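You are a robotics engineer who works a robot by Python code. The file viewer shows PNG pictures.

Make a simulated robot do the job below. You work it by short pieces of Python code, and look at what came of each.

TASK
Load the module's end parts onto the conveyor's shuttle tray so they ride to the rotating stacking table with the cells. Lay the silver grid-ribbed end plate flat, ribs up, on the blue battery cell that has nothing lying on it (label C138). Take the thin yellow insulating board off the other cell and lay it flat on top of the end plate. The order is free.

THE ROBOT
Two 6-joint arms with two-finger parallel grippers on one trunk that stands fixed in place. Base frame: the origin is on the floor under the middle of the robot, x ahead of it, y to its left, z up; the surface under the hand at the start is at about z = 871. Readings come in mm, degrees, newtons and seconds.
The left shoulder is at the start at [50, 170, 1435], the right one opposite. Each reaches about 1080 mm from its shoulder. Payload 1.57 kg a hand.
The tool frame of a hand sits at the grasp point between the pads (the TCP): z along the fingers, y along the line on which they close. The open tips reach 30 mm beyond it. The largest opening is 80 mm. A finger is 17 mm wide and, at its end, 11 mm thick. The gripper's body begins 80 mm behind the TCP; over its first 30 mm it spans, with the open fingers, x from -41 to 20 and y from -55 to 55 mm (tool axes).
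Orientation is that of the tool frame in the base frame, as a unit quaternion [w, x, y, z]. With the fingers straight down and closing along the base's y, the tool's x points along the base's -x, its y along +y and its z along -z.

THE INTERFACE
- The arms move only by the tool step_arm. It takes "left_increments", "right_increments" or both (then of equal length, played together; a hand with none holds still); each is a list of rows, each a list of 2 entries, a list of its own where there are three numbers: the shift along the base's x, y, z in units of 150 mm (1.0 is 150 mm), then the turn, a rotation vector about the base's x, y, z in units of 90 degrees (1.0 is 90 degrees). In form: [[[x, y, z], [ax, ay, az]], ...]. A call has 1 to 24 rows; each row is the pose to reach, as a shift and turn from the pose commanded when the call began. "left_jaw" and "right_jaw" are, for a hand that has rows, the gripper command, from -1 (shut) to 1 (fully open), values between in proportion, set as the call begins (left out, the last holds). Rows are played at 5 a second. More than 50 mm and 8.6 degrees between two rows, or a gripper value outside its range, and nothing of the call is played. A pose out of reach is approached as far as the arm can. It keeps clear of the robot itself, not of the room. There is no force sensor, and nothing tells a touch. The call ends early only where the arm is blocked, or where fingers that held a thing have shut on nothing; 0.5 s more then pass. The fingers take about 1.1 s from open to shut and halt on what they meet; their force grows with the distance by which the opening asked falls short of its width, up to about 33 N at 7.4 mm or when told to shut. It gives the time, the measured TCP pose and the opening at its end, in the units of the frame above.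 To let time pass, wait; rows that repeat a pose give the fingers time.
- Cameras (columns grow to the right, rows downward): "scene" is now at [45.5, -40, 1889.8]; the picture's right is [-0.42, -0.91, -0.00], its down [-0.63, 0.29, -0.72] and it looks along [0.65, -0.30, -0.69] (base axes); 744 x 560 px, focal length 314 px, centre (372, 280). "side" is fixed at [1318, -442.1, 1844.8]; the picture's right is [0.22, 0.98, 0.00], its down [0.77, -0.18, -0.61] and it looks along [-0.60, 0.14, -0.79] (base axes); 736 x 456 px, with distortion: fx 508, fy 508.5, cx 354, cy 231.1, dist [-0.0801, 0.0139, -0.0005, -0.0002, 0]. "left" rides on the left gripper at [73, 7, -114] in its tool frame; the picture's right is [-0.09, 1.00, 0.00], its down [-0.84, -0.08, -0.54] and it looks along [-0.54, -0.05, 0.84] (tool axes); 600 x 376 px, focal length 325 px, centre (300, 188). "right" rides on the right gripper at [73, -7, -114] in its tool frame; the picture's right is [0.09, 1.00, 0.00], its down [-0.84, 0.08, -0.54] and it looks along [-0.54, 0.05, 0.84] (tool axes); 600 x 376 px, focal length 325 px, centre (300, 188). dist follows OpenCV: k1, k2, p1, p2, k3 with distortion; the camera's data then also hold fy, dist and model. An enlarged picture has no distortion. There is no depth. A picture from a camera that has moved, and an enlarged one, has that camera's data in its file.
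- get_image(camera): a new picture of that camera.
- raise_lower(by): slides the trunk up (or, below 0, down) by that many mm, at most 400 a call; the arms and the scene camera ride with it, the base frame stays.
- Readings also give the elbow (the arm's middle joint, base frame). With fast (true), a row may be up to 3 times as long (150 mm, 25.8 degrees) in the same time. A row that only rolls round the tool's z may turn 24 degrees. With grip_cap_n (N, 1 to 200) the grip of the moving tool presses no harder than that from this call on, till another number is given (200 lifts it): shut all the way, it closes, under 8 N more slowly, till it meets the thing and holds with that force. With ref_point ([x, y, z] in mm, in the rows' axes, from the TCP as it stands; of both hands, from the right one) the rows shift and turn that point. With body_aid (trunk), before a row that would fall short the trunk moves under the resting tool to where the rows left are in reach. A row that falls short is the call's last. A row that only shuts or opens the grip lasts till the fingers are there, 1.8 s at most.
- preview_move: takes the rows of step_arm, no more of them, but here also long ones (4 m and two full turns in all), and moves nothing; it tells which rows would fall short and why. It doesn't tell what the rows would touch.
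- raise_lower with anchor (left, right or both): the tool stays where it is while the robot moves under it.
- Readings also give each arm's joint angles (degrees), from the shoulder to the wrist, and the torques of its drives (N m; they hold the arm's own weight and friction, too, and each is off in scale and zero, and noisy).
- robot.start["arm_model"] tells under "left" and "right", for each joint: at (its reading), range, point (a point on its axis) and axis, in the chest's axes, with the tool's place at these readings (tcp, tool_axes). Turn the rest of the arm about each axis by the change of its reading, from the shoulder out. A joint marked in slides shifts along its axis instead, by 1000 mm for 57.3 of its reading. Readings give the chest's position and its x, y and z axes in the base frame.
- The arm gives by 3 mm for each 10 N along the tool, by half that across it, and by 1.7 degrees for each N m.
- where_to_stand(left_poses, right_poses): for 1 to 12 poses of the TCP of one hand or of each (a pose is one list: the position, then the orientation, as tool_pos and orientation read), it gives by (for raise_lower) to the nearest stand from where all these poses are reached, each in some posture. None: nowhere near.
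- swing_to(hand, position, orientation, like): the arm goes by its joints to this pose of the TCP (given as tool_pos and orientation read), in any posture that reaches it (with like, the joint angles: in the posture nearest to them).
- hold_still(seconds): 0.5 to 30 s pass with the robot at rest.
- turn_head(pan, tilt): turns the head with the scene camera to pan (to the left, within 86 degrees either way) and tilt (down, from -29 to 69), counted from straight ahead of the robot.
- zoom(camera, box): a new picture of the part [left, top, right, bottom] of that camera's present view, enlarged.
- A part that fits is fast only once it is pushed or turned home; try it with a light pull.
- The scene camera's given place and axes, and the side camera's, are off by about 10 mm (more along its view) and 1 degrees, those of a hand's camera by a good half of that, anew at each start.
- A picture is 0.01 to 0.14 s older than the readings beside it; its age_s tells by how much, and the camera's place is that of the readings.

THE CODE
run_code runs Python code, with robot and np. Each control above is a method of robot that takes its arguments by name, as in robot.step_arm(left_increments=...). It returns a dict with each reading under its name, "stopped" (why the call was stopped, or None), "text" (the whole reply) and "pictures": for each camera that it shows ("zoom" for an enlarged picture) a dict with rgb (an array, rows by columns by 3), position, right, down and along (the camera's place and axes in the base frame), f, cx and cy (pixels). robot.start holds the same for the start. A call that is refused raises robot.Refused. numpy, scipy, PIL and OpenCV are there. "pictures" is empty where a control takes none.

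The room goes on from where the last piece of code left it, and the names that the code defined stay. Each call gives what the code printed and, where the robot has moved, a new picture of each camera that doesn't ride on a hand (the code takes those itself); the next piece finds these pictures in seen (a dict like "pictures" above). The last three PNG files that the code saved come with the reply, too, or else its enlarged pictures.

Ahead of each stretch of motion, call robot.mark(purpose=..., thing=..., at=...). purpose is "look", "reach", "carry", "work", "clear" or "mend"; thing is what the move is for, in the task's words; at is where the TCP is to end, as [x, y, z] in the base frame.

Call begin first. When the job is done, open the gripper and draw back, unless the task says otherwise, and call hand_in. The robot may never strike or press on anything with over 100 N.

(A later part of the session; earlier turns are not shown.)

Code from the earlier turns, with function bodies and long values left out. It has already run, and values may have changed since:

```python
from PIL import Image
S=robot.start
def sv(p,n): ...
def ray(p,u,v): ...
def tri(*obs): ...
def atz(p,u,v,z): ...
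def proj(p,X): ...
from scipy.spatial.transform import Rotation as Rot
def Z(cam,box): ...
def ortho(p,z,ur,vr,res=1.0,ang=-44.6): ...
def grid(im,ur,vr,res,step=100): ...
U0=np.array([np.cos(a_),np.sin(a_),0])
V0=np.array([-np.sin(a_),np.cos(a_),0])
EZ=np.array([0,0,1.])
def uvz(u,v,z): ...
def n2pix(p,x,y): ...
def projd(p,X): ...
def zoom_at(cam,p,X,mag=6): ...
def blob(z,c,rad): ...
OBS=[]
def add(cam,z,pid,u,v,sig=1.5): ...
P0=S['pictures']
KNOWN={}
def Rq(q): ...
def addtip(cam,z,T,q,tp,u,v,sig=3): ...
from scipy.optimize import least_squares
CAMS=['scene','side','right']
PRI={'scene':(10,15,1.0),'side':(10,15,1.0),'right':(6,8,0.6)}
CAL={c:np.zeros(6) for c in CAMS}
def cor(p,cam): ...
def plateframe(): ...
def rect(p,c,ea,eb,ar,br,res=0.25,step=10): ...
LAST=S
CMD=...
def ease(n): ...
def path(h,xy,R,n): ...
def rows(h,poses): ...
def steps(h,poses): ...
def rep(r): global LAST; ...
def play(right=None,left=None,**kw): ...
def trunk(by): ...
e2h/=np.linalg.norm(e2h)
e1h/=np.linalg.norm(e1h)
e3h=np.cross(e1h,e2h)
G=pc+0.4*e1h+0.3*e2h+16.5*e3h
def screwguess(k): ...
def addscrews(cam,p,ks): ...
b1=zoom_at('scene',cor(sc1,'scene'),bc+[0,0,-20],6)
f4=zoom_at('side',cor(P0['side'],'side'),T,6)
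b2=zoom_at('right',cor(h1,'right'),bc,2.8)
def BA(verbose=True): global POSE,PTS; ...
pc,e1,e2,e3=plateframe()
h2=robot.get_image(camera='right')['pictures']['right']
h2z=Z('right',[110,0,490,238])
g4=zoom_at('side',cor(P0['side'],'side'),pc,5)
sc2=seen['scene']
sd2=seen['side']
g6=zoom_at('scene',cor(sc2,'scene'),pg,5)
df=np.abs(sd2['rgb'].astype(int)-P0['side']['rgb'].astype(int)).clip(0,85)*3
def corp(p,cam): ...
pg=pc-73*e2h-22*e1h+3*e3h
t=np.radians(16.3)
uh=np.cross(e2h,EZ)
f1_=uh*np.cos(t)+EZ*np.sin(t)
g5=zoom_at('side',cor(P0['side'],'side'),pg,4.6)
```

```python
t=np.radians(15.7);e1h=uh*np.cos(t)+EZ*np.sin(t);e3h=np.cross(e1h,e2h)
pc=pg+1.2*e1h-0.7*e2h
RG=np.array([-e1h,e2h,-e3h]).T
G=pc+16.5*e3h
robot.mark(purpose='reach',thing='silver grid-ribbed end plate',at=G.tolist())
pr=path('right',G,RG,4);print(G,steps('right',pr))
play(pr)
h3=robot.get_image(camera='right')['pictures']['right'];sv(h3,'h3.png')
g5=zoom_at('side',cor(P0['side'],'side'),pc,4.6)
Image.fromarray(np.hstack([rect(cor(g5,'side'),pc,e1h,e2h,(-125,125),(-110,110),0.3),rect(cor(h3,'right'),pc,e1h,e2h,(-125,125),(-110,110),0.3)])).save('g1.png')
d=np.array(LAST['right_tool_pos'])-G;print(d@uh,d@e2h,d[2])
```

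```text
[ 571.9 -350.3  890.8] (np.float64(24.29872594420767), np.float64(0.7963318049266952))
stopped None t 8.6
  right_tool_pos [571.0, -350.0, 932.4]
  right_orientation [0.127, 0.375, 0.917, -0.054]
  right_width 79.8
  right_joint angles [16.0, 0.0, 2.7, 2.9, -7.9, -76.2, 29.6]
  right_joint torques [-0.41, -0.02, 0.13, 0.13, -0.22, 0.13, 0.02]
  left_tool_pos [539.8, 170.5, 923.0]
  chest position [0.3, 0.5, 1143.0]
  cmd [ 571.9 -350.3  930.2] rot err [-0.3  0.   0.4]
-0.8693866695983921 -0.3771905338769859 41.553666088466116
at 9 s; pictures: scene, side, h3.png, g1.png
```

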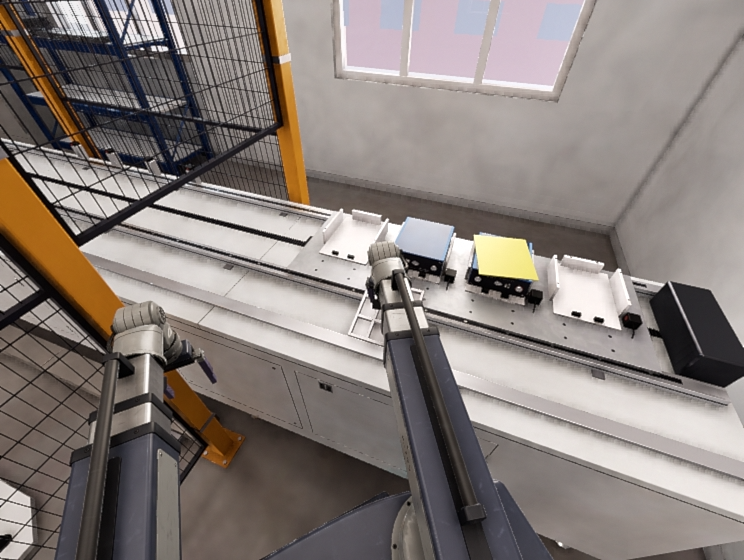

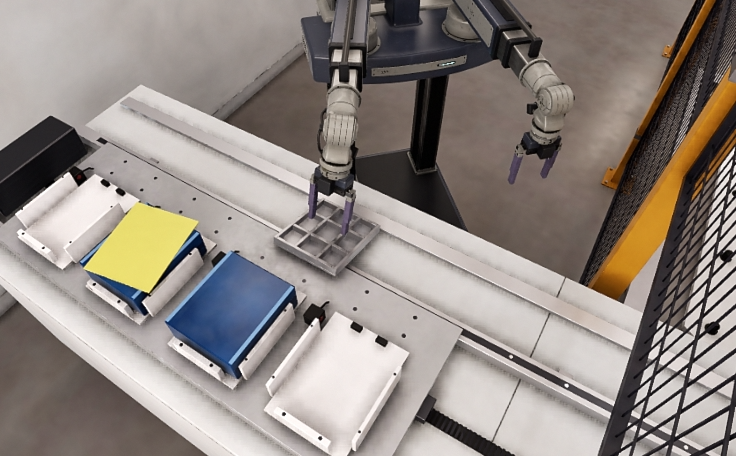

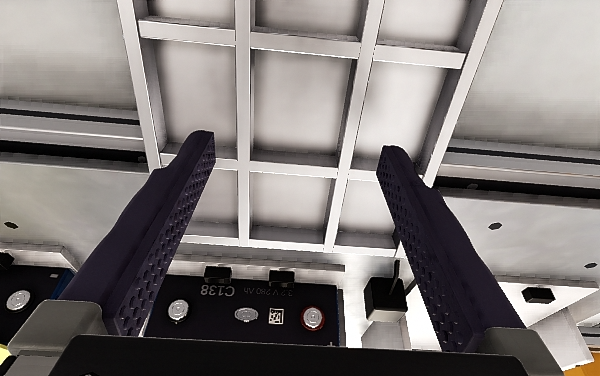

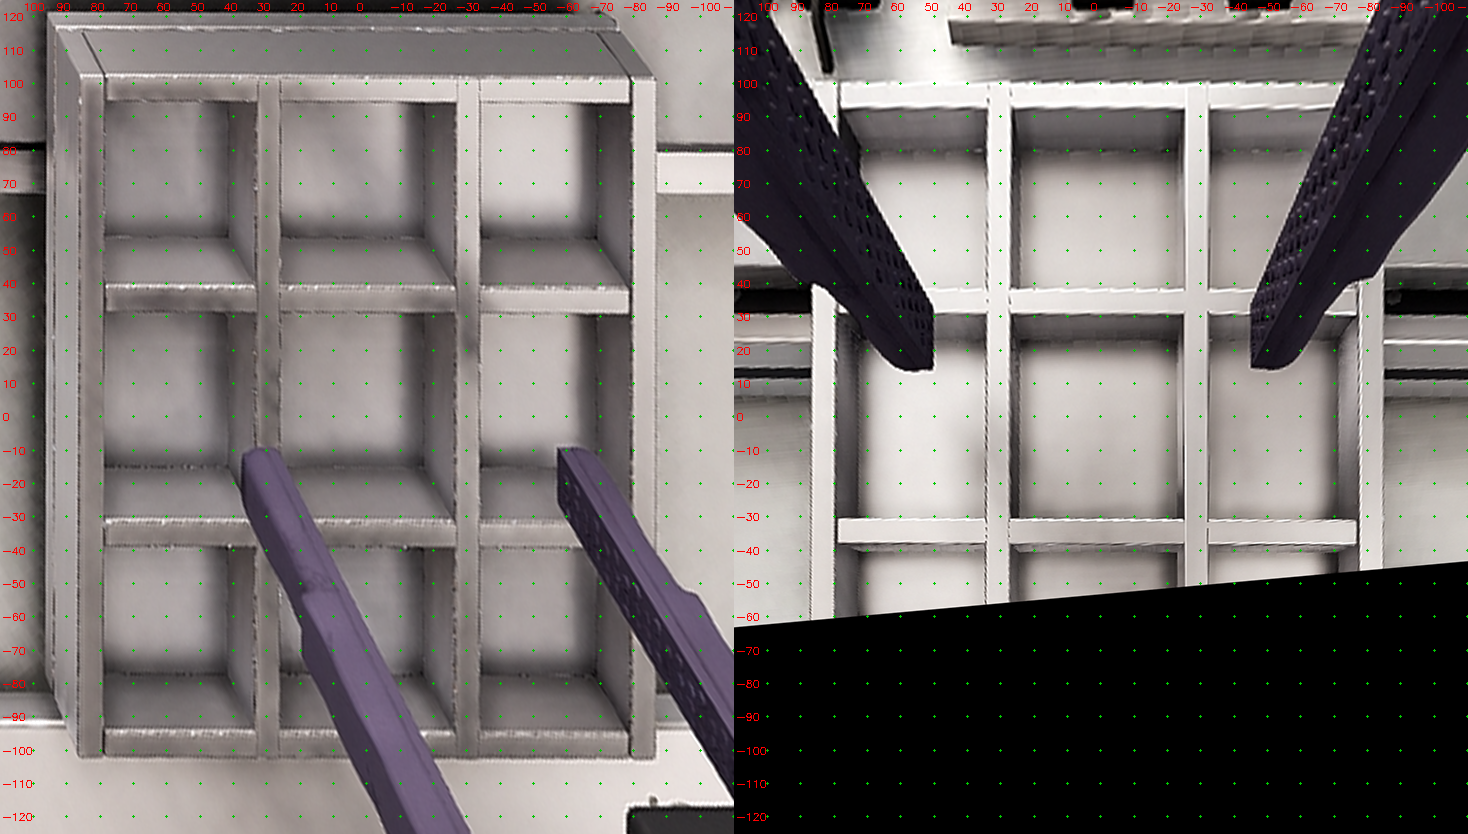

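```python
trunk(-42)
h4=robot.get_image(camera='right')['pictures']['right'];sv(h4,'h4.png')
g5=zoom_at('side',cor(P0['side'],'side'),pc,5);sv(g5,'g5.png')
```

```text
stopped None t 9.5
  right_tool_pos [570.9, -349.4, 889.2]
  right_orientation [0.127, 0.375, 0.917, -0.054]
  right_width 79.8
  right_joint angles [16.0, 0.0, 2.7, 2.9, -7.9, -76.2, 29.6]
  right_joint torques [0.23, -0.03, -0.25, -0.36, -0.01, 0.09, -0.08]
  left_tool_pos [538.2, 171.5, 881.0]
  chest position [1.2, 1.1, 1101.3]
  cmd [ 571.9 -350.3  888.2] rot err [-0.3  0.   0.4]
at 9 s; pictures: scene, side, h4.png, g5.png
```

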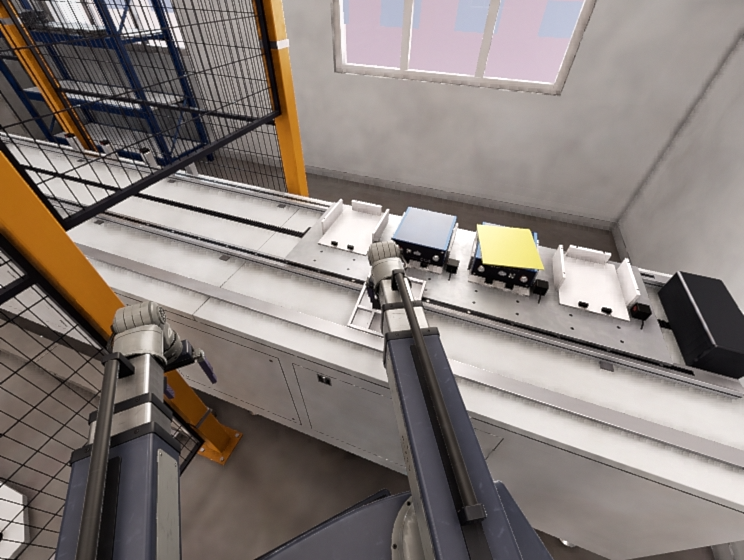

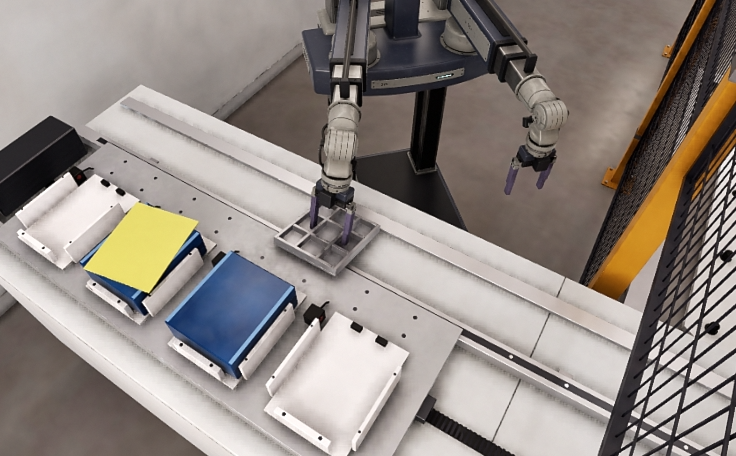

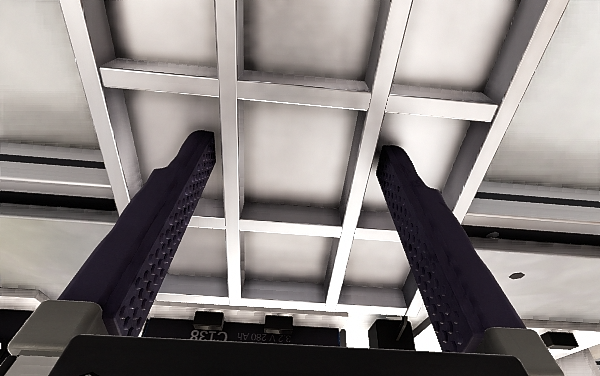

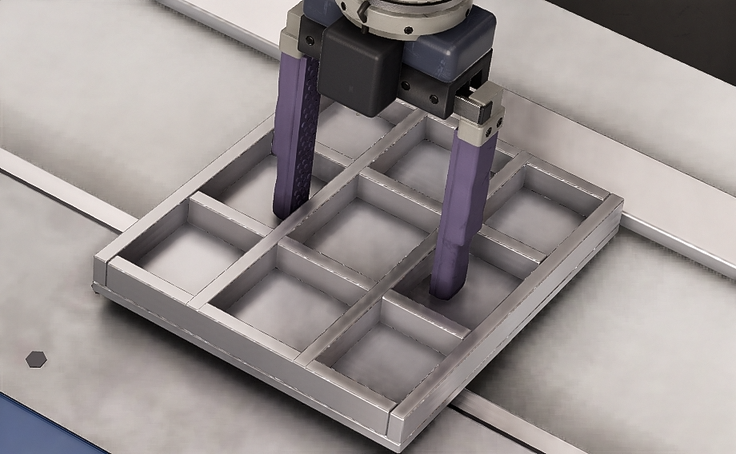

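```python
r=play([tuple(CMD['right'])],right_jaw=-1)
if 61<r['right_width']<70:
    cc=sum(PTS[k] for k in ('cFL','cFR','cNL','cNR'))/4
    robot.mark(purpose='carry',thing='silver grid-ribbed end plate',at=(cc+[0,0,38.5]).tolist())
    trunk(135)
h5=robot.get_image(camera='right')['pictures']['right'];sv(h5,'h5.png')
g5=zoom_at('side',cor(P0['side'],'side'),np.array(LAST['right_tool_pos'])-[0,0,20],4);sv(g5,'g5.png')
```

```text
stopped None t 10.7
  right_tool_pos [571.5, -350.1, 890.4]
  right_orientation [0.126, 0.377, 0.916, -0.053]
  right_width 67.7
  right_joint angles [16.0, 0.0, 2.7, 2.9, -7.9, -76.3, 29.6]
  right_joint torques [-1.31, -0.01, 1.29, 0.72, 0.38, 0.49, -0.01]
  left_tool_pos [539.2, 170.8, 882.2]
  chest position [-0.0, 0.2, 1101.2]
  cmd [ 571.9 -350.3  888.2] rot err [-0.1  0.1  0.1]
stopped None t 12.8
  right_tool_pos [572.1, -351.0, 1023.1]
  right_orientation [0.126, 0.377, 0.916, -0.053]
  right_width 67.7
  right_joint angles [16.0, 0.0, 2.7, 2.9, -8.0, -76.2, 29.7]
  right_joint torques [-0.43, -0.01, -0.44, -0.38, -0.51, 0.82, -0.01]
  left_tool_pos [540.0, 170.6, 1014.9]
  chest position [0.7, -2.7, 1236.2]
  cmd [ 571.9 -350.3 1023.2] rot err [-0.1  0.1  0.1]
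at 13 s; pictures: scene, side, h5.png, g5.png
```

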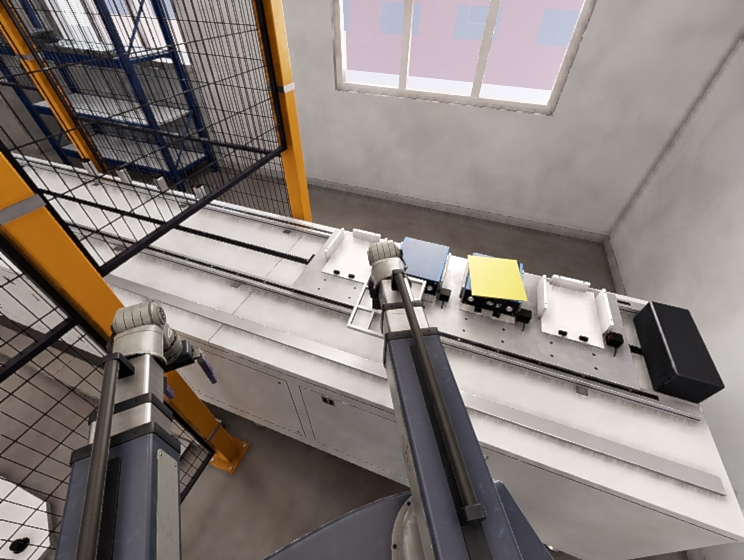

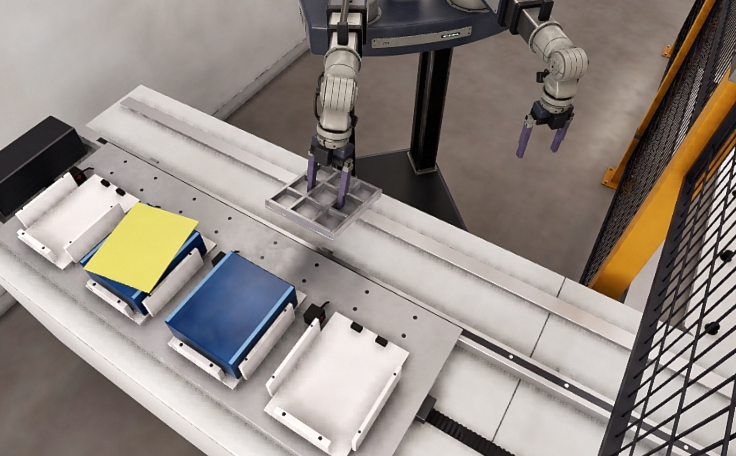

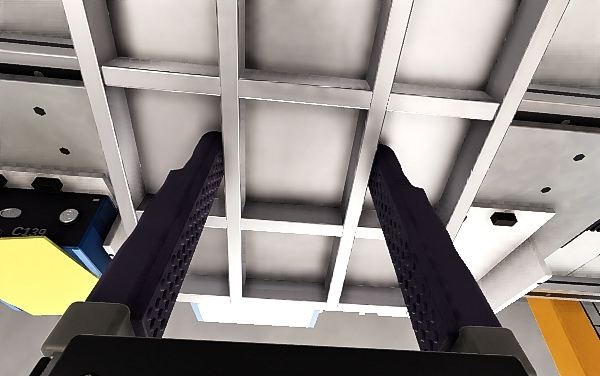

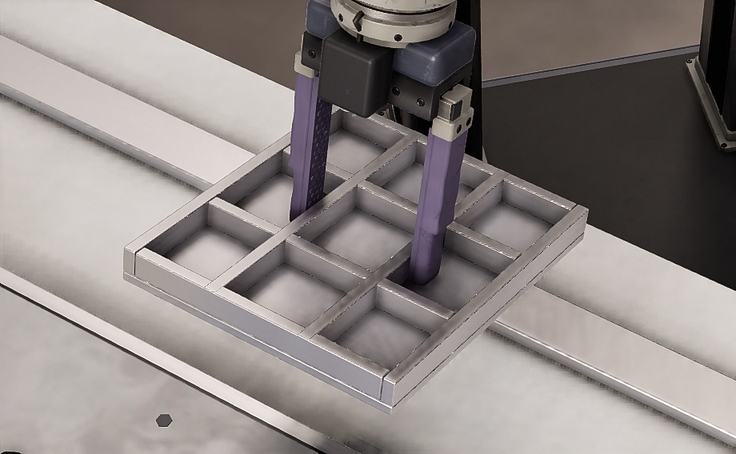

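```python
yaw=np.radians(-45.05);UC=np.array([np.cos(yaw),np.sin(yaw),0]);VC=np.cross(EZ,UC)
RP=np.array([-UC,VC,-EZ]).T
pr=path('right',cc-0.4*UC,RP,11);print(cc,steps('right',pr))
pv=robot.preview_move(right_increments=rows('right',pr))['text'];print(pv)
if pv.startswith('every row'): play(pr)
h6=robot.get_image(camera='right')['pictures']['right'];sv(h6,'h6.png')
g7=zoom_at('side',cor(P0['side'],'side'),cc+[0,0,20],2.8);sv(g7,'g7.png')
T=np.array(LAST['right_tool_pos'])
pt=np.r_[cc[:2],T[2]-16.5]
Image.fromarray(np.hstack([rect(cor(g7,'side'),pt,UC,VC,(-125,135),(-110,110),0.3),rect(cor(h6,'right'),pt,UC,VC,(-125,135),(-110,110),0.3)])).save('g1.png')
```

```text
[ 766.7 -589.   949.4] (np.float64(38.26559925497602), np.float64(1.951989618425085))
every row is in reach
stopped None t 15.4
  right_tool_pos [767.4, -588.8, 1014.4]
  right_orientation [0.004, 0.383, 0.924, 0.0]
  right_width 67.7
  right_joint angles [30.3, 0.0, 12.1, 12.4, 0.1, -89.5, 14.7]
  right_joint torques [0.23, -0.02, -0.38, -0.55, -0.05, 0.03, -0.06]
  left_tool_pos [540.4, 170.1, 1014.9]
  chest position [1.6, -1.5, 1235.5]
  cmd [ 766.4 -588.8 1015. ] rot err [-0.2 -0.4  0. ]
at 15 s; pictures: scene, side, h6.png, g7.png, g1.png
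```

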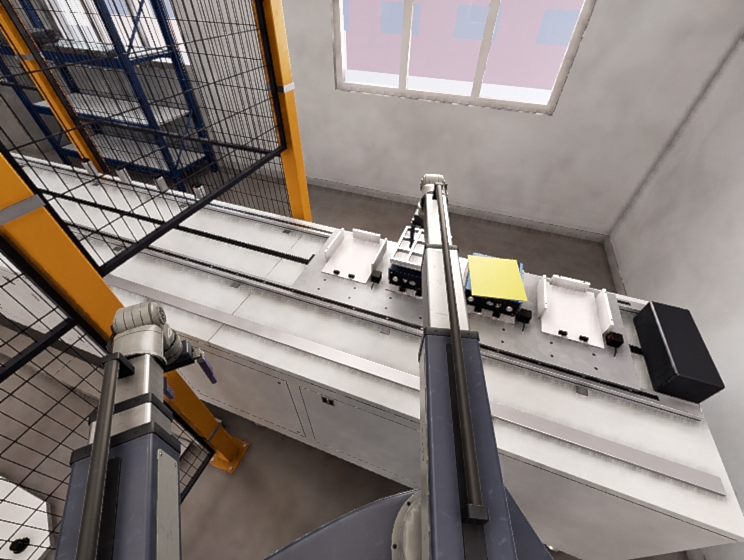

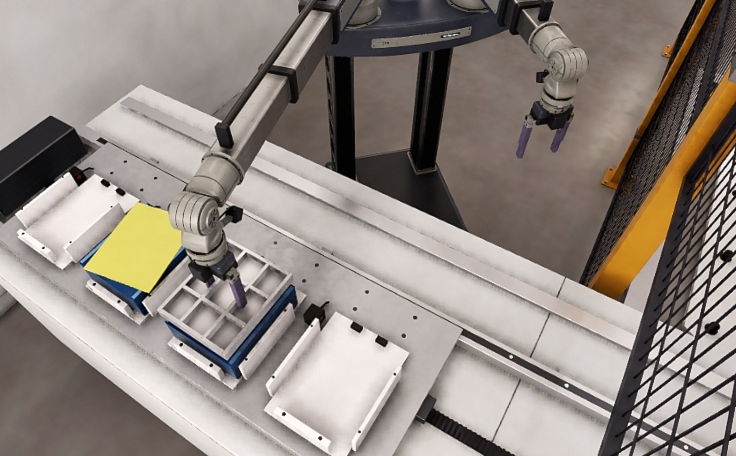

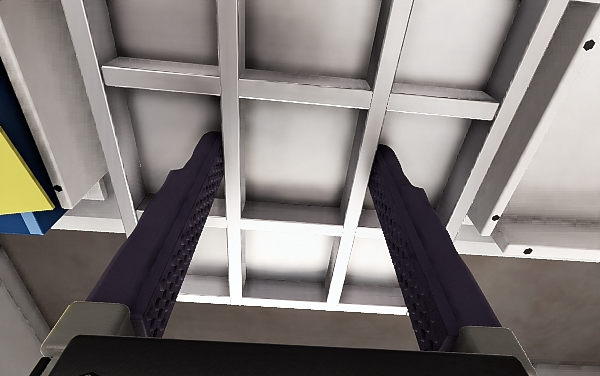

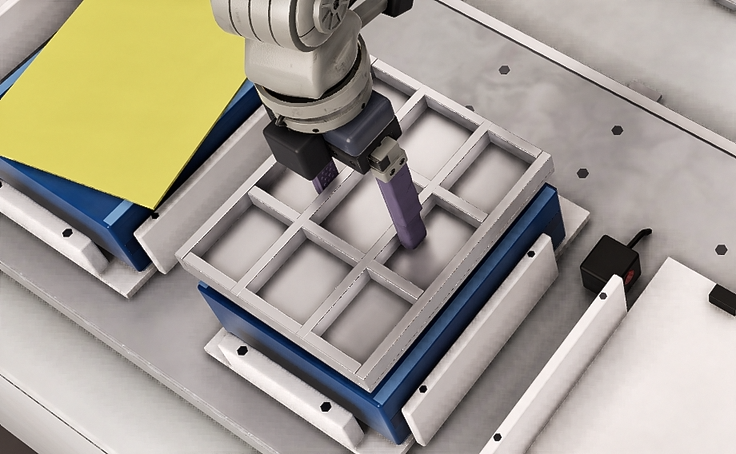

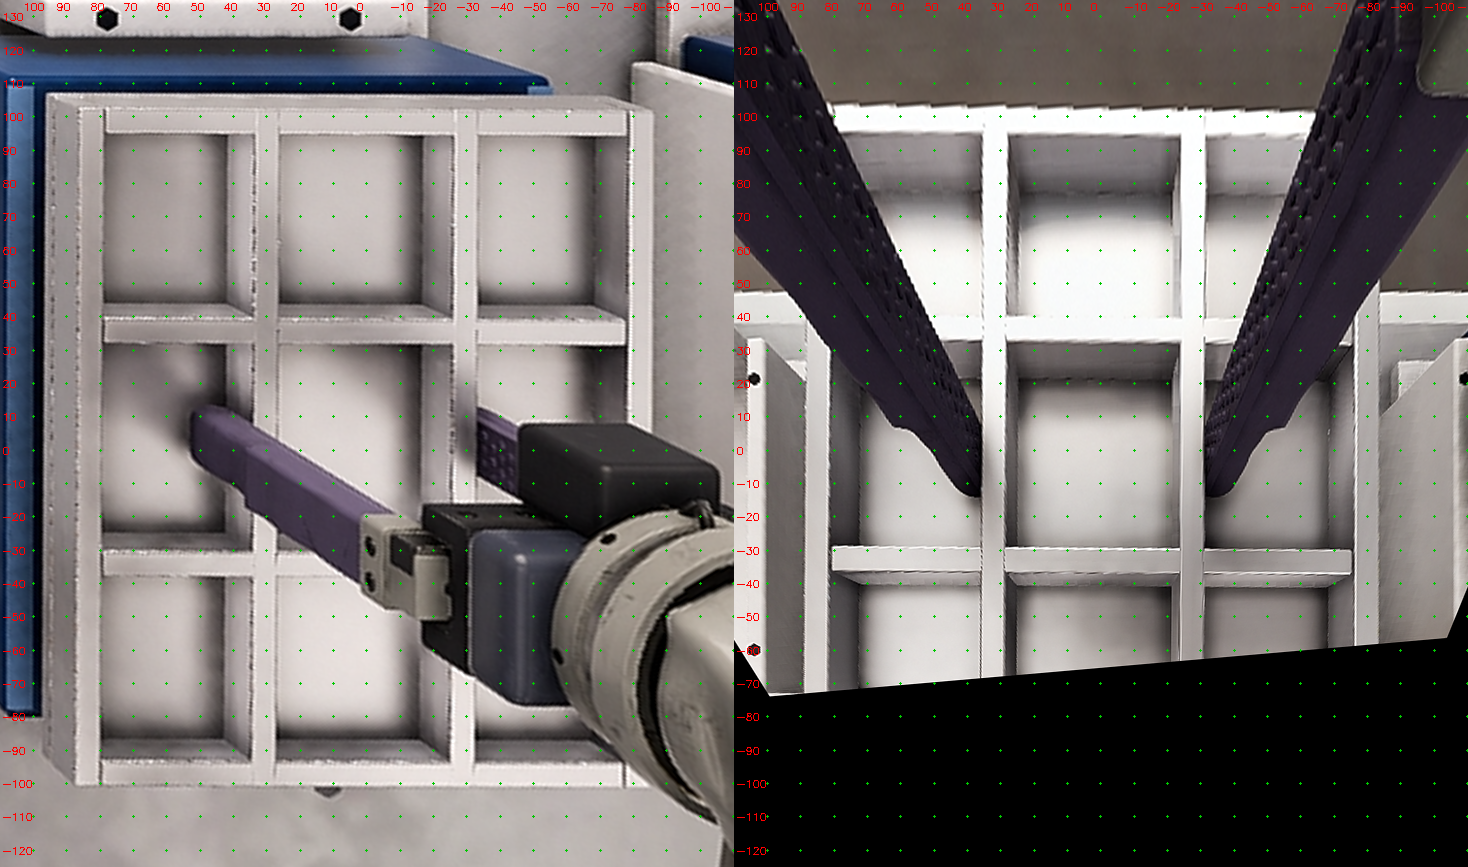

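```python
trunk(-28)
h7=robot.get_image(camera='right')['pictures']['right'];sv(h7,'h7.png')
g7=zoom_at('side',cor(P0['side'],'side'),cc+[0,0,10],2.8);sv(g7,'g7.png')
sc=robot.get_image(camera='scene')['pictures']['scene']
g8=zoom_at('scene',cor(sc,'scene'),PTS['cNL'],8);sv(g8,'g8.png')
```

```text
stopped None t 16.3
  right_tool_pos [767.1, -590.6, 990.4]
  right_orientation [-0.002, 0.383, 0.924, 0.001]
  right_width 67.7
  right_joint angles [30.3, 0.0, 12.2, 12.4, 0.0, -90.1, 14.7]
  right_joint torques [0.3, -0.02, 0.12, -0.21, 0.03, 0.02, -0.03]
  left_tool_pos [540.2, 170.5, 991.7]
  chest position [1.5, -1.0, 1212.8]
  cmd [ 766.4 -588.8  987. ] rot err [0.2 0.2 0. ]
at 16 s; pictures: scene, side, h7.png, g7.png, g8.png
```

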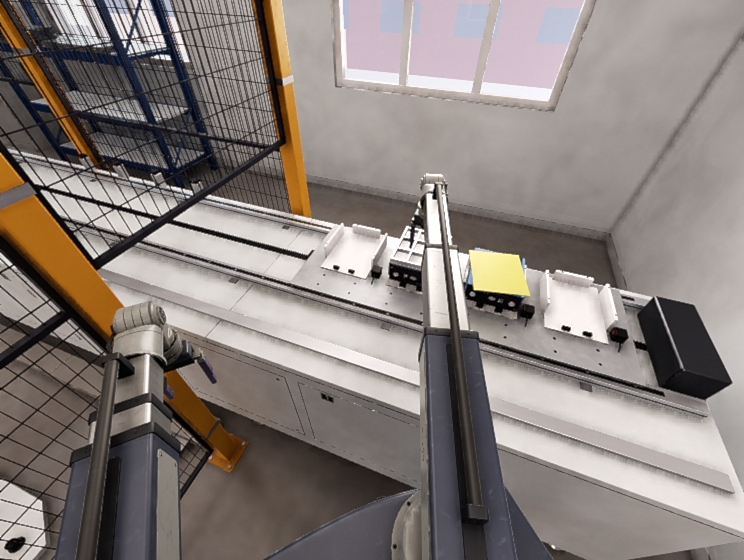

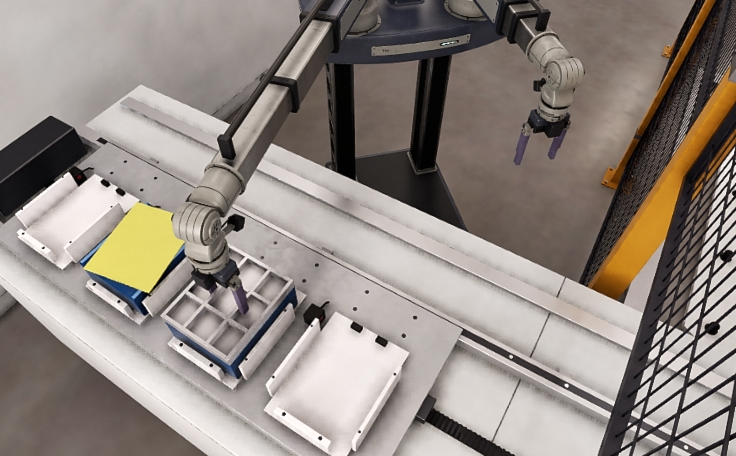

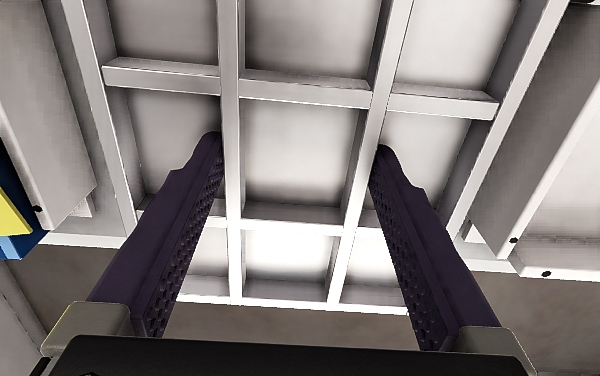

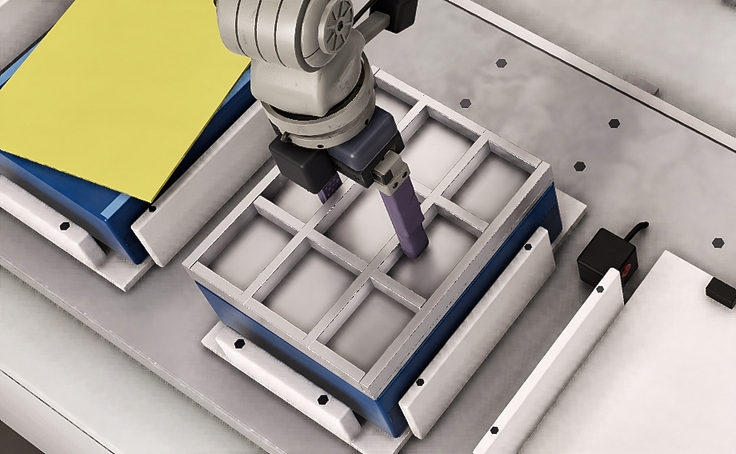

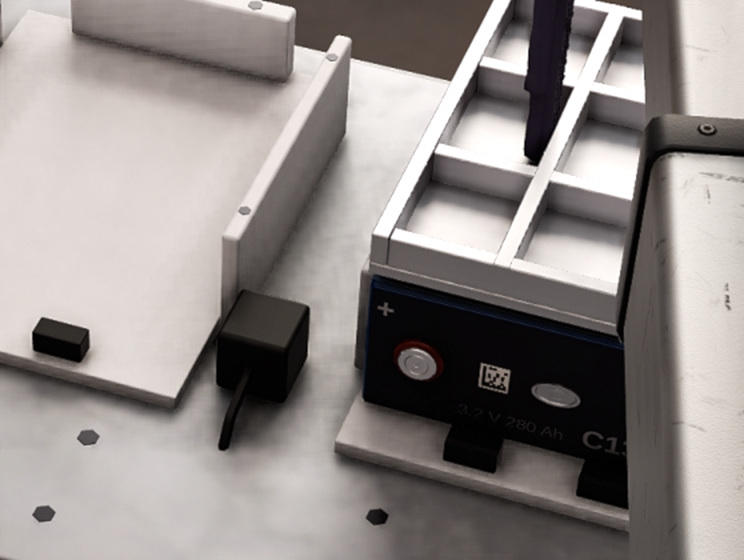

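```python
robot.mark(purpose='clear',thing='silver grid-ribbed end plate',at=[766.5,-589,1032])
play([tuple(CMD['right'])],right_jaw=1)
trunk(42)
h8=robot.get_image(camera='right')['pictures']['right'];sv(h8,'h8.png')
g7=zoom_at('side',cor(P0['side'],'side'),cc+[0,0,10],2.8);sv(g7,'g7.png')
sc3=robot.get_image(camera='scene')['pictures']['scene']
bc=sum(PTS[k] for k in ('bFL','bFR','bNL','bNR'))/4
b3=zoom_at('scene',cor(sc3,'scene'),bc+[0,0,-20],7);sv(b3,'b3.png')
print([(k,proj(cor(b3,'scene'),PTS[k])) for k in ('bFL','bFR','bNL','bNR')])
```

```text
stopped None t 17.5
  right_tool_pos [766.9, -587.8, 988.4]
  right_orientation [-0.002, 0.383, 0.924, 0.001]
  right_width 80.1
  right_joint angles [30.3, 0.0, 12.2, 12.4, 0.0, -90.2, 14.7]
  right_joint torques [0.14, -0.02, 0.03, -0.19, 0.0, -0.01, -0.02]
  left_tool_pos [540.5, 171.0, 988.5]
  chest position [0.3, -0.3, 1209.2]
  cmd [ 766.4 -588.8  987. ] rot err [0.2 0.2 0. ]
stopped None t 18.6
  right_tool_pos [766.6, -588.4, 1029.0]
  right_orientation [-0.002, 0.383, 0.924, 0.001]
  right_width 80.1
  right_joint angles [30.3, 0.0, 12.2, 12.4, 0.0, -90.2, 14.7]
  right_joint torques [0.06, -0.02, 0.17, -0.19, 0.0, -0.02, -0.02]
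  left_tool_pos [539.6, 170.8, 1030.7]
  chest position [1.4, -0.7, 1250.4]
  cmd [ 766.4 -588.8 1029. ] rot err [0.2 0.2 0. ]
[('bFL', array([191.7, 103.4])), ('bFR', array([527.6, 138.2])), ('bNL', array([221.3, 378.3])), ('bNR', array([604.6, 421.6]))]
at 19 s; pictures: scene, side, h8.png, g7.png, b3.png
```

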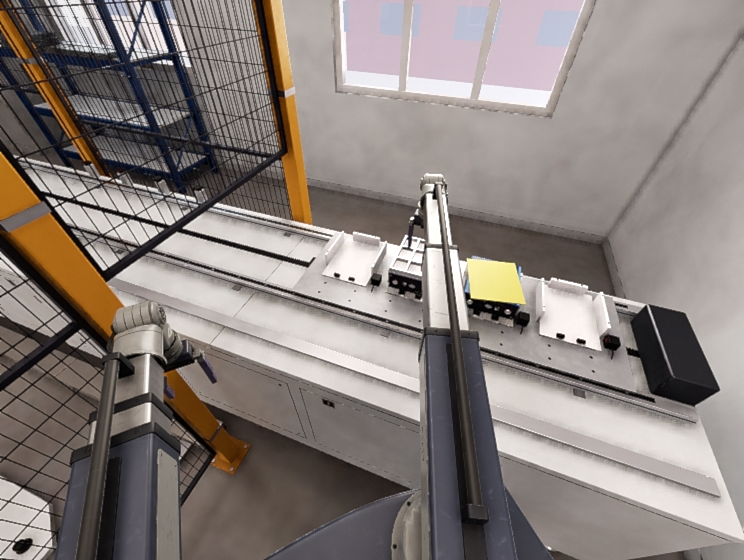

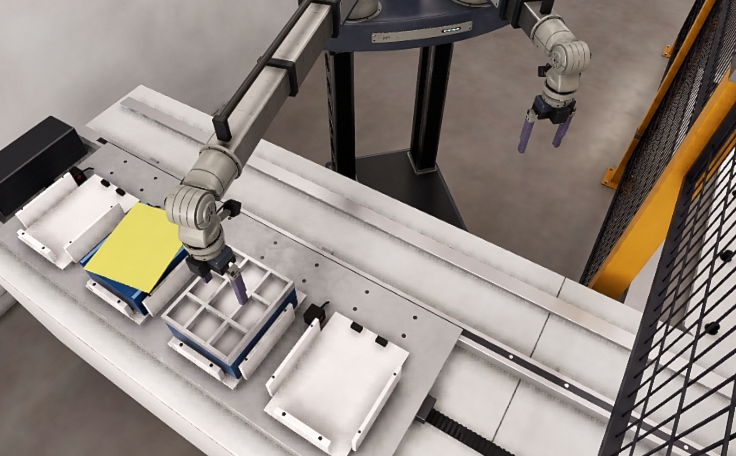

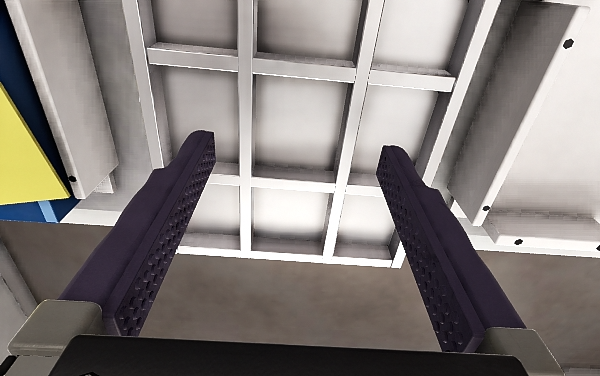

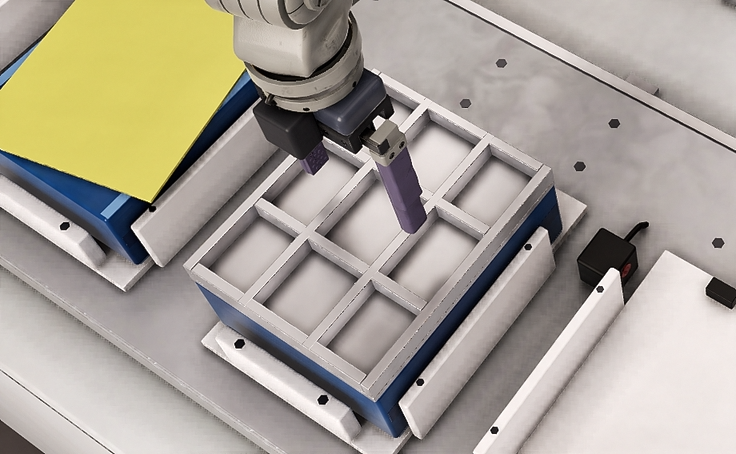

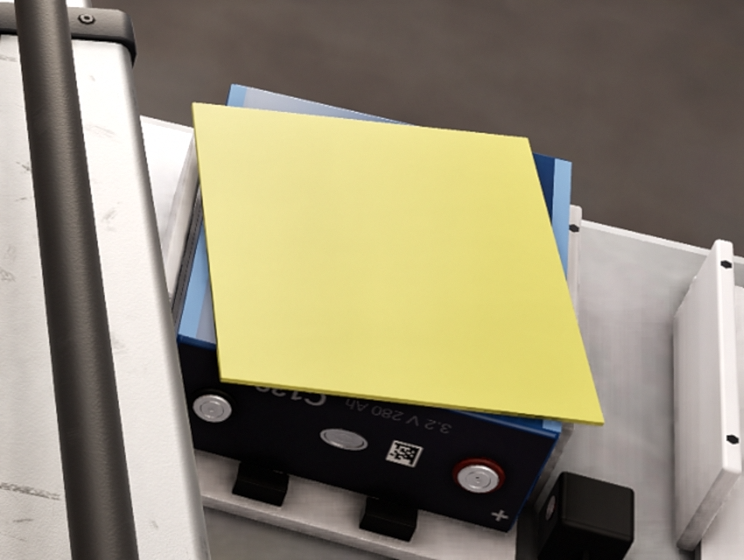

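```python
def uv(X): return np.array([X@UC,X@VC,X[2]])
def xyz(u,v,z): return u*UC+v*VC+z*EZ
for k in PTS:
    if k[0] in 'bc': print(k,uv(PTS[k]))
b4=zoom_at('side',cor(P0['side'],'side'),bc,3.5)
o=xyz(0,0,949.4)
Image.fromarray(np.hstack([rect(cor(b4,'side'),o,UC,VC,(810,1080),(-260,-20),0.35),rect(cor(b3,'scene'),o,UC,VC,(810,1080),(-260,-20),0.35)])).save('g1.png')
AM=S['arm_model']['right']
def fk(q,cz):
    p=np.array(AM['tcp'],float);R=np.array(AM['tool_axes'],float).T
    for i in range(6,-1,-1):
        d=q[i]-AM['at'][i];ax=np.array(AM['axis'][i],float)
        if np.linalg.norm(ax)<.5: continue
        ax/=np.linalg.norm(ax)
        if AM['slides'][i]: p=p+ax*d*1000/57.296
        else:
            Ri=Rot.from_rotvec(ax*np.radians(d)).as_matrix();c=np.array(AM['point'][i]);p=c+Ri@(p-c);R=Ri@R
    return p+np.array([0.6,-0.9,cz]),Rot.from_matrix(R).as_matrix()
def ik(p,R,q0):
    ex=lambda x:[x[0],0,x[1],x[1],x[2],x[3],x[4]]
    def f(x):
        a,b=fk(ex(x),0);return np.r_[(a-p)[:2],200*Rot.from_matrix(b@R.T).as_rotvec()]
    s=least_squares(f,[q0[0],q0[2],q0[4],q0[5],q0[6]]);return np.array(ex(s.x))
def Rh(psi):
    f=np.array([np.cos(np.radians(psi)),np.sin(np.radians(psi)),0]);x=np.cross(f,EZ)
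    return np.array([x,np.cross(f,x),f]).T
RB=Rh(-55);fB=RB[:,2]
tip=xyz(854.3,-83,951);GB=tip-30*fB;PB=GB-36*fB
qa=ik(CMD['right'][0],CMD['right'][1],LAST['right_joint angles']);qb=ik(PB,RB,[39,0,1,1,-90,-16,0])
print(qa,qb,ik(GB,RB,qb),GB,PB)
cz=CMD['right'][0][2]-fk(qa,0)[0][2]
pr=[fk(qa+(qb-qa)*s,cz) for s in ease(20)];print(steps('right',pr),cz)
print(np.array([uv(p) for p,_ in pr]))
print(robot.preview_move(right_increments=rows('right',pr))['text'])
```

```text
bFL [1030.   -31.4  952.4]
bFR [1065.3 -199.4  952.4]
bNL [835.1 -72.  952.4]
bNR [ 870.9 -239.8  952.4]
cFL [1058.2  212.3  949.4]
cFR [1058.6   40.6  949.4]
cNL [859.  212.5 949.5]
cNR [858.1  40.3 949.4]
[ 30.3   0.   12.3  12.3   0.  -90.   14.7] [ 38.1   0.    0.6   0.6 -89.8 -16.9  -0.2] [ 39.4   0.    1.6   1.6 -89.8 -15.6  -0.2] [ 527.6 -638.7  951. ] [ 507.  -609.2  951. ]
(np.float64(29.00386594013278), np.float64(8.206000297372874)) 1247.5939580206546
[[ 957.9  116.2 1029.2]
 [ 957.5  102.3 1030.2]
 [ 956.8   85.  1032.4]
 [ 955.6   64.7 1036.7]
 [ 953.6   42.1 1043.6]
 [ 950.6   18.4 1053.6]
 [ 946.1   -5.4 1067. ]
 [ 939.9  -28.  1083.5]
 [ 931.8  -48.1 1102.8]
 [ 921.5  -64.8 1123.7]
 [ 909.4  -77.5 1145.4]
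 [ 895.5  -85.9 1166.5]
 [ 880.4  -90.4 1186. ]
 [ 864.6  -91.4 1203.1]
 [ 848.7  -89.8 1217.2]
 [ 833.5  -86.6 1228.4]
 [ 819.4  -82.5 1236.6]
 [ 807.   -78.3 1242.5]
 [ 796.9  -74.5 1246.3]
 [ 789.3  -71.6 1248.7]]
every row is in reach
at 19 s; pictures: scene, side, g1.png
```

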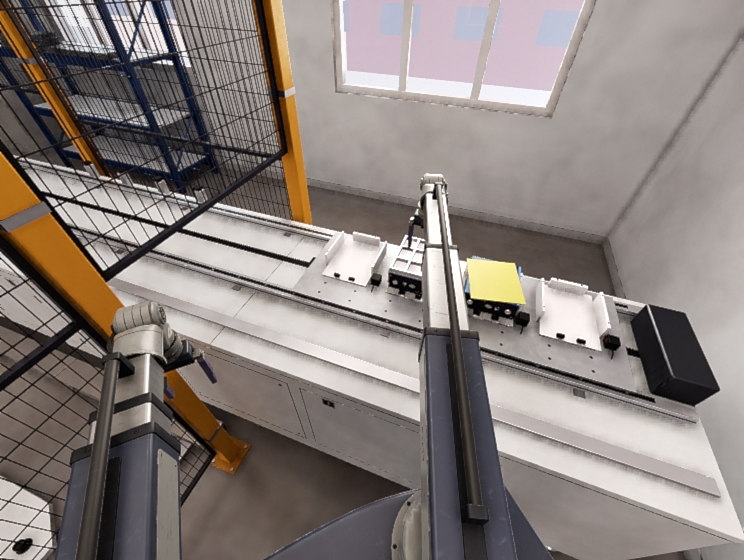

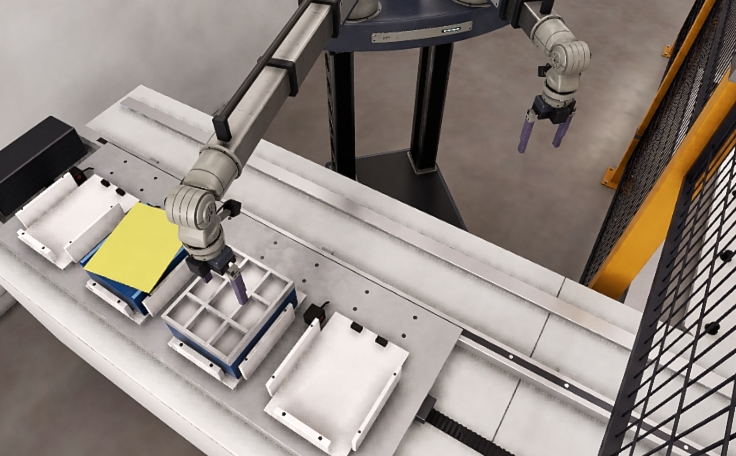

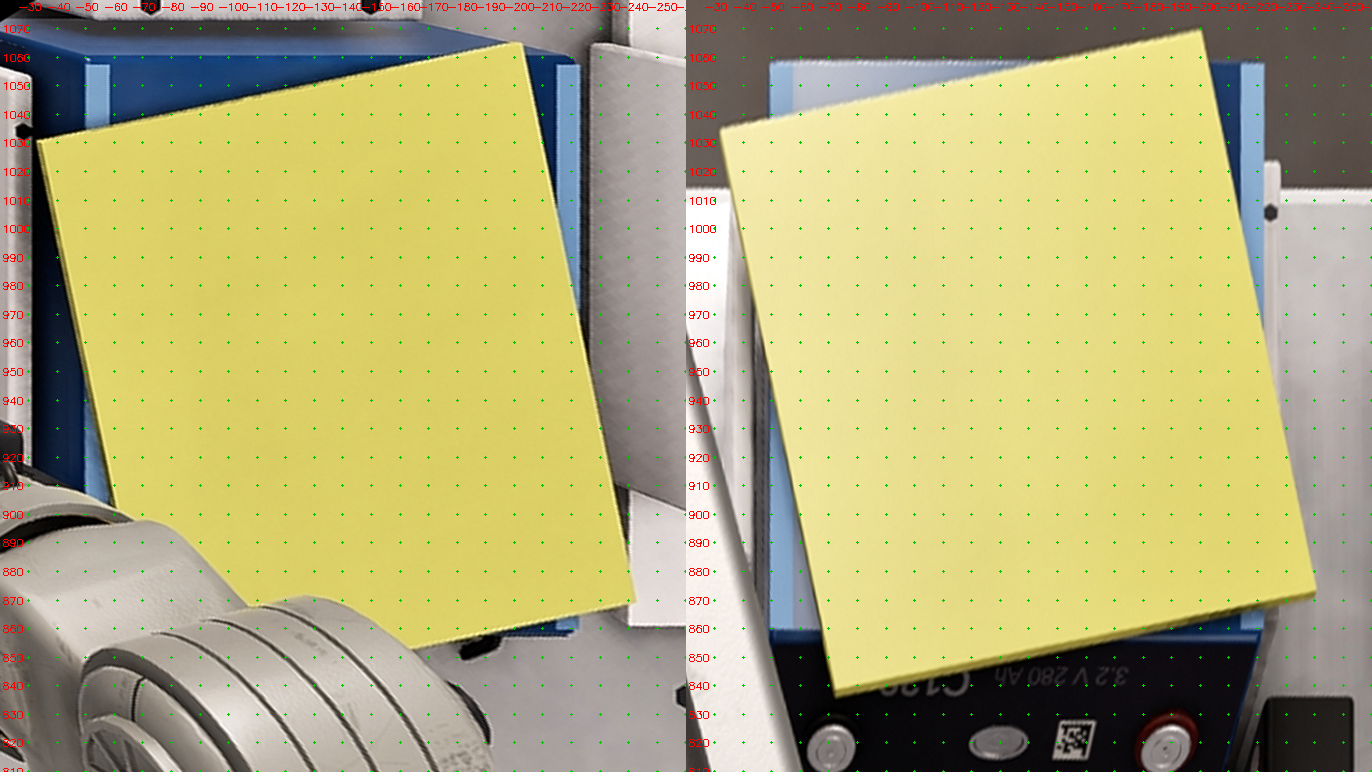

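```python
tip=xyz(853,-83,951);GB=tip-30*fB;PB=GB-35*fB
qb=ik(PB,RB,qb)
pr=[fk(qa+(qb-qa)*s,cz) for s in ease(20)];print(steps('right',pr))
robot.mark(purpose='reach',thing='thin yellow insulating board',at=GB.tolist())
r=play(pr,right_jaw=-0.45)
err=np.array(r['right_tool_pos'])-CMD['right'][0]
if r['stopped'] is None and np.linalg.norm(err)<5:
    trunk(951-(r['right_tool_pos'][2]+CMD['right'][0][2])/2)
h9=robot.get_image(camera='right')['pictures']['right'];sv(h9,'h9.png')
h9z=Z('right',[200,100,400,300]);sv(h9z,'h9z.png')
b4=zoom_at('side',cor(P0['side'],'side'),tip,4);sv(b4,'b4.png')
```

```text
(np.float64(29.022004055093127), np.float64(8.206236537000681))
stopped None t 23.1
  right_tool_pos [507.1, -609.5, 1249.6]
  right_orientation [0.212, -0.213, 0.675, -0.674]
  right_width 22.6
  right_joint angles [38.0, 0.0, 0.5, 0.7, -90.0, -17.1, -0.2]
  right_joint torques [0.45, -0.02, 0.39, 0.21, -0.41, 0.01, 0.0]
  left_tool_pos [540.2, 170.3, 1031.0]
  chest position [-0.3, -0.6, 1251.3]
  cmd [ 506.6 -609.1 1248.7] rot err [ 0.1  0.1 -0. ]
stopped None t 26.9
  right_tool_pos [507.7, -607.9, 954.2]
  right_orientation [0.212, -0.213, 0.675, -0.674]
  right_width 22.6
  right_joint angles [38.0, 0.0, 0.5, 0.7, -90.0, -17.1, -0.1]
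  right_joint torques [-0.01, -0.03, 0.17, -0.32, -0.22, 0.03, -0.08]
  left_tool_pos [540.1, 171.8, 732.6]
  chest position [-0.5, -2.1, 953.6]
  cmd [ 506.6 -609.1  950.5] rot err [ 0.1  0.1 -0. ]
at 27 s; pictures: scene, side, h9.png, h9z.png, b4.png
```

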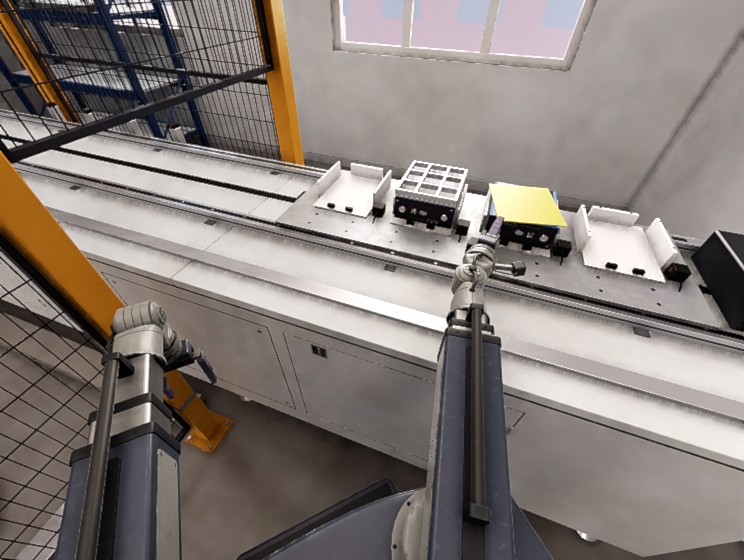

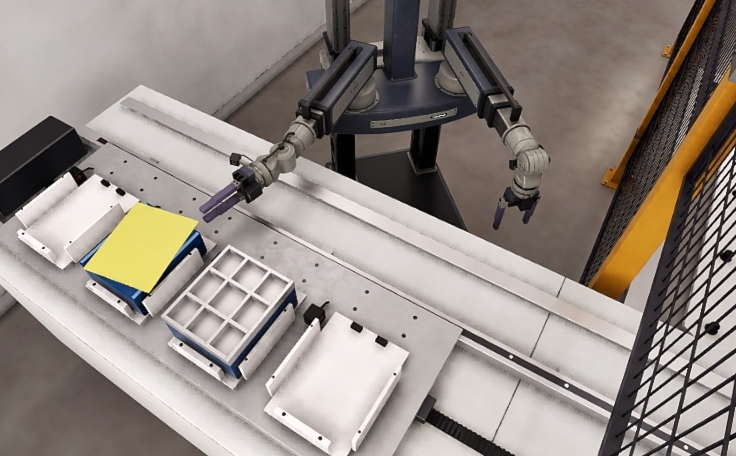

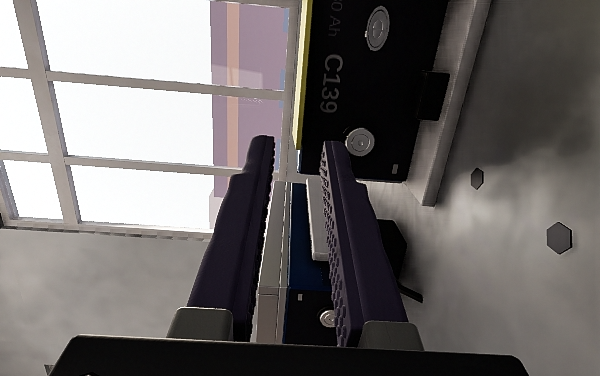

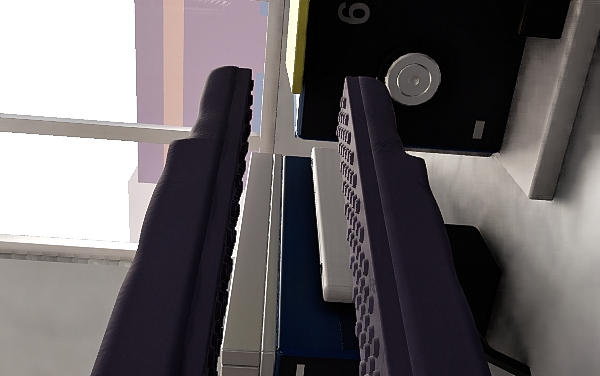

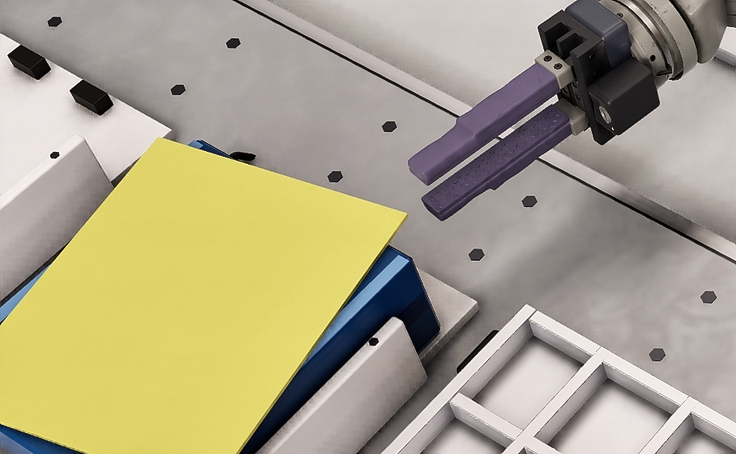

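```python
b5=zoom_at('side',cor(P0['side'],'side'),xyz(835,-75,951),9)
sc4=robot.get_image(camera='scene')['pictures']['scene']
b6=zoom_at('scene',cor(sc4,'scene'),xyz(835,-85,945),9);sv(b6,'b6.png')
Image.fromarray(np.hstack([rect(cor(b5,'side'),xyz(0,0,z),UC,VC,(785,885),(-115,-30),0.17,step=5) for z in (939.7,951,962.3)])).save('g1.png')
print(uv(np.array(LAST['right_tool_pos'])+30*fB),uv(CMD['right'][0]+30*fB))
hz=cor(h9z,'right')
print(proj(hz,PTS['bNL']),proj(hz,PTS['bNL']-[0,0,3]),proj(hz,xyz(856.5,-50,949.4)))
for u,v in ((294,93),(302,94),(297,138)):
    o,d=ray(hz,u,v)
    vv=-72 if v<100 else -50.5
    print(uv(o+d*(vv-o@VC)/(d@VC)))
```

```text
[818.5 -75.3 954.2] [818.5 -77.  950.5]
[293.3 100.4] [303.8 101.3] [296.8 144.8]
[842.3 -72.  952.2]
[841.9 -72.  949.8]
[861.5 -50.5 949.3]
at 27 s; pictures: b6.png, g1.png
```

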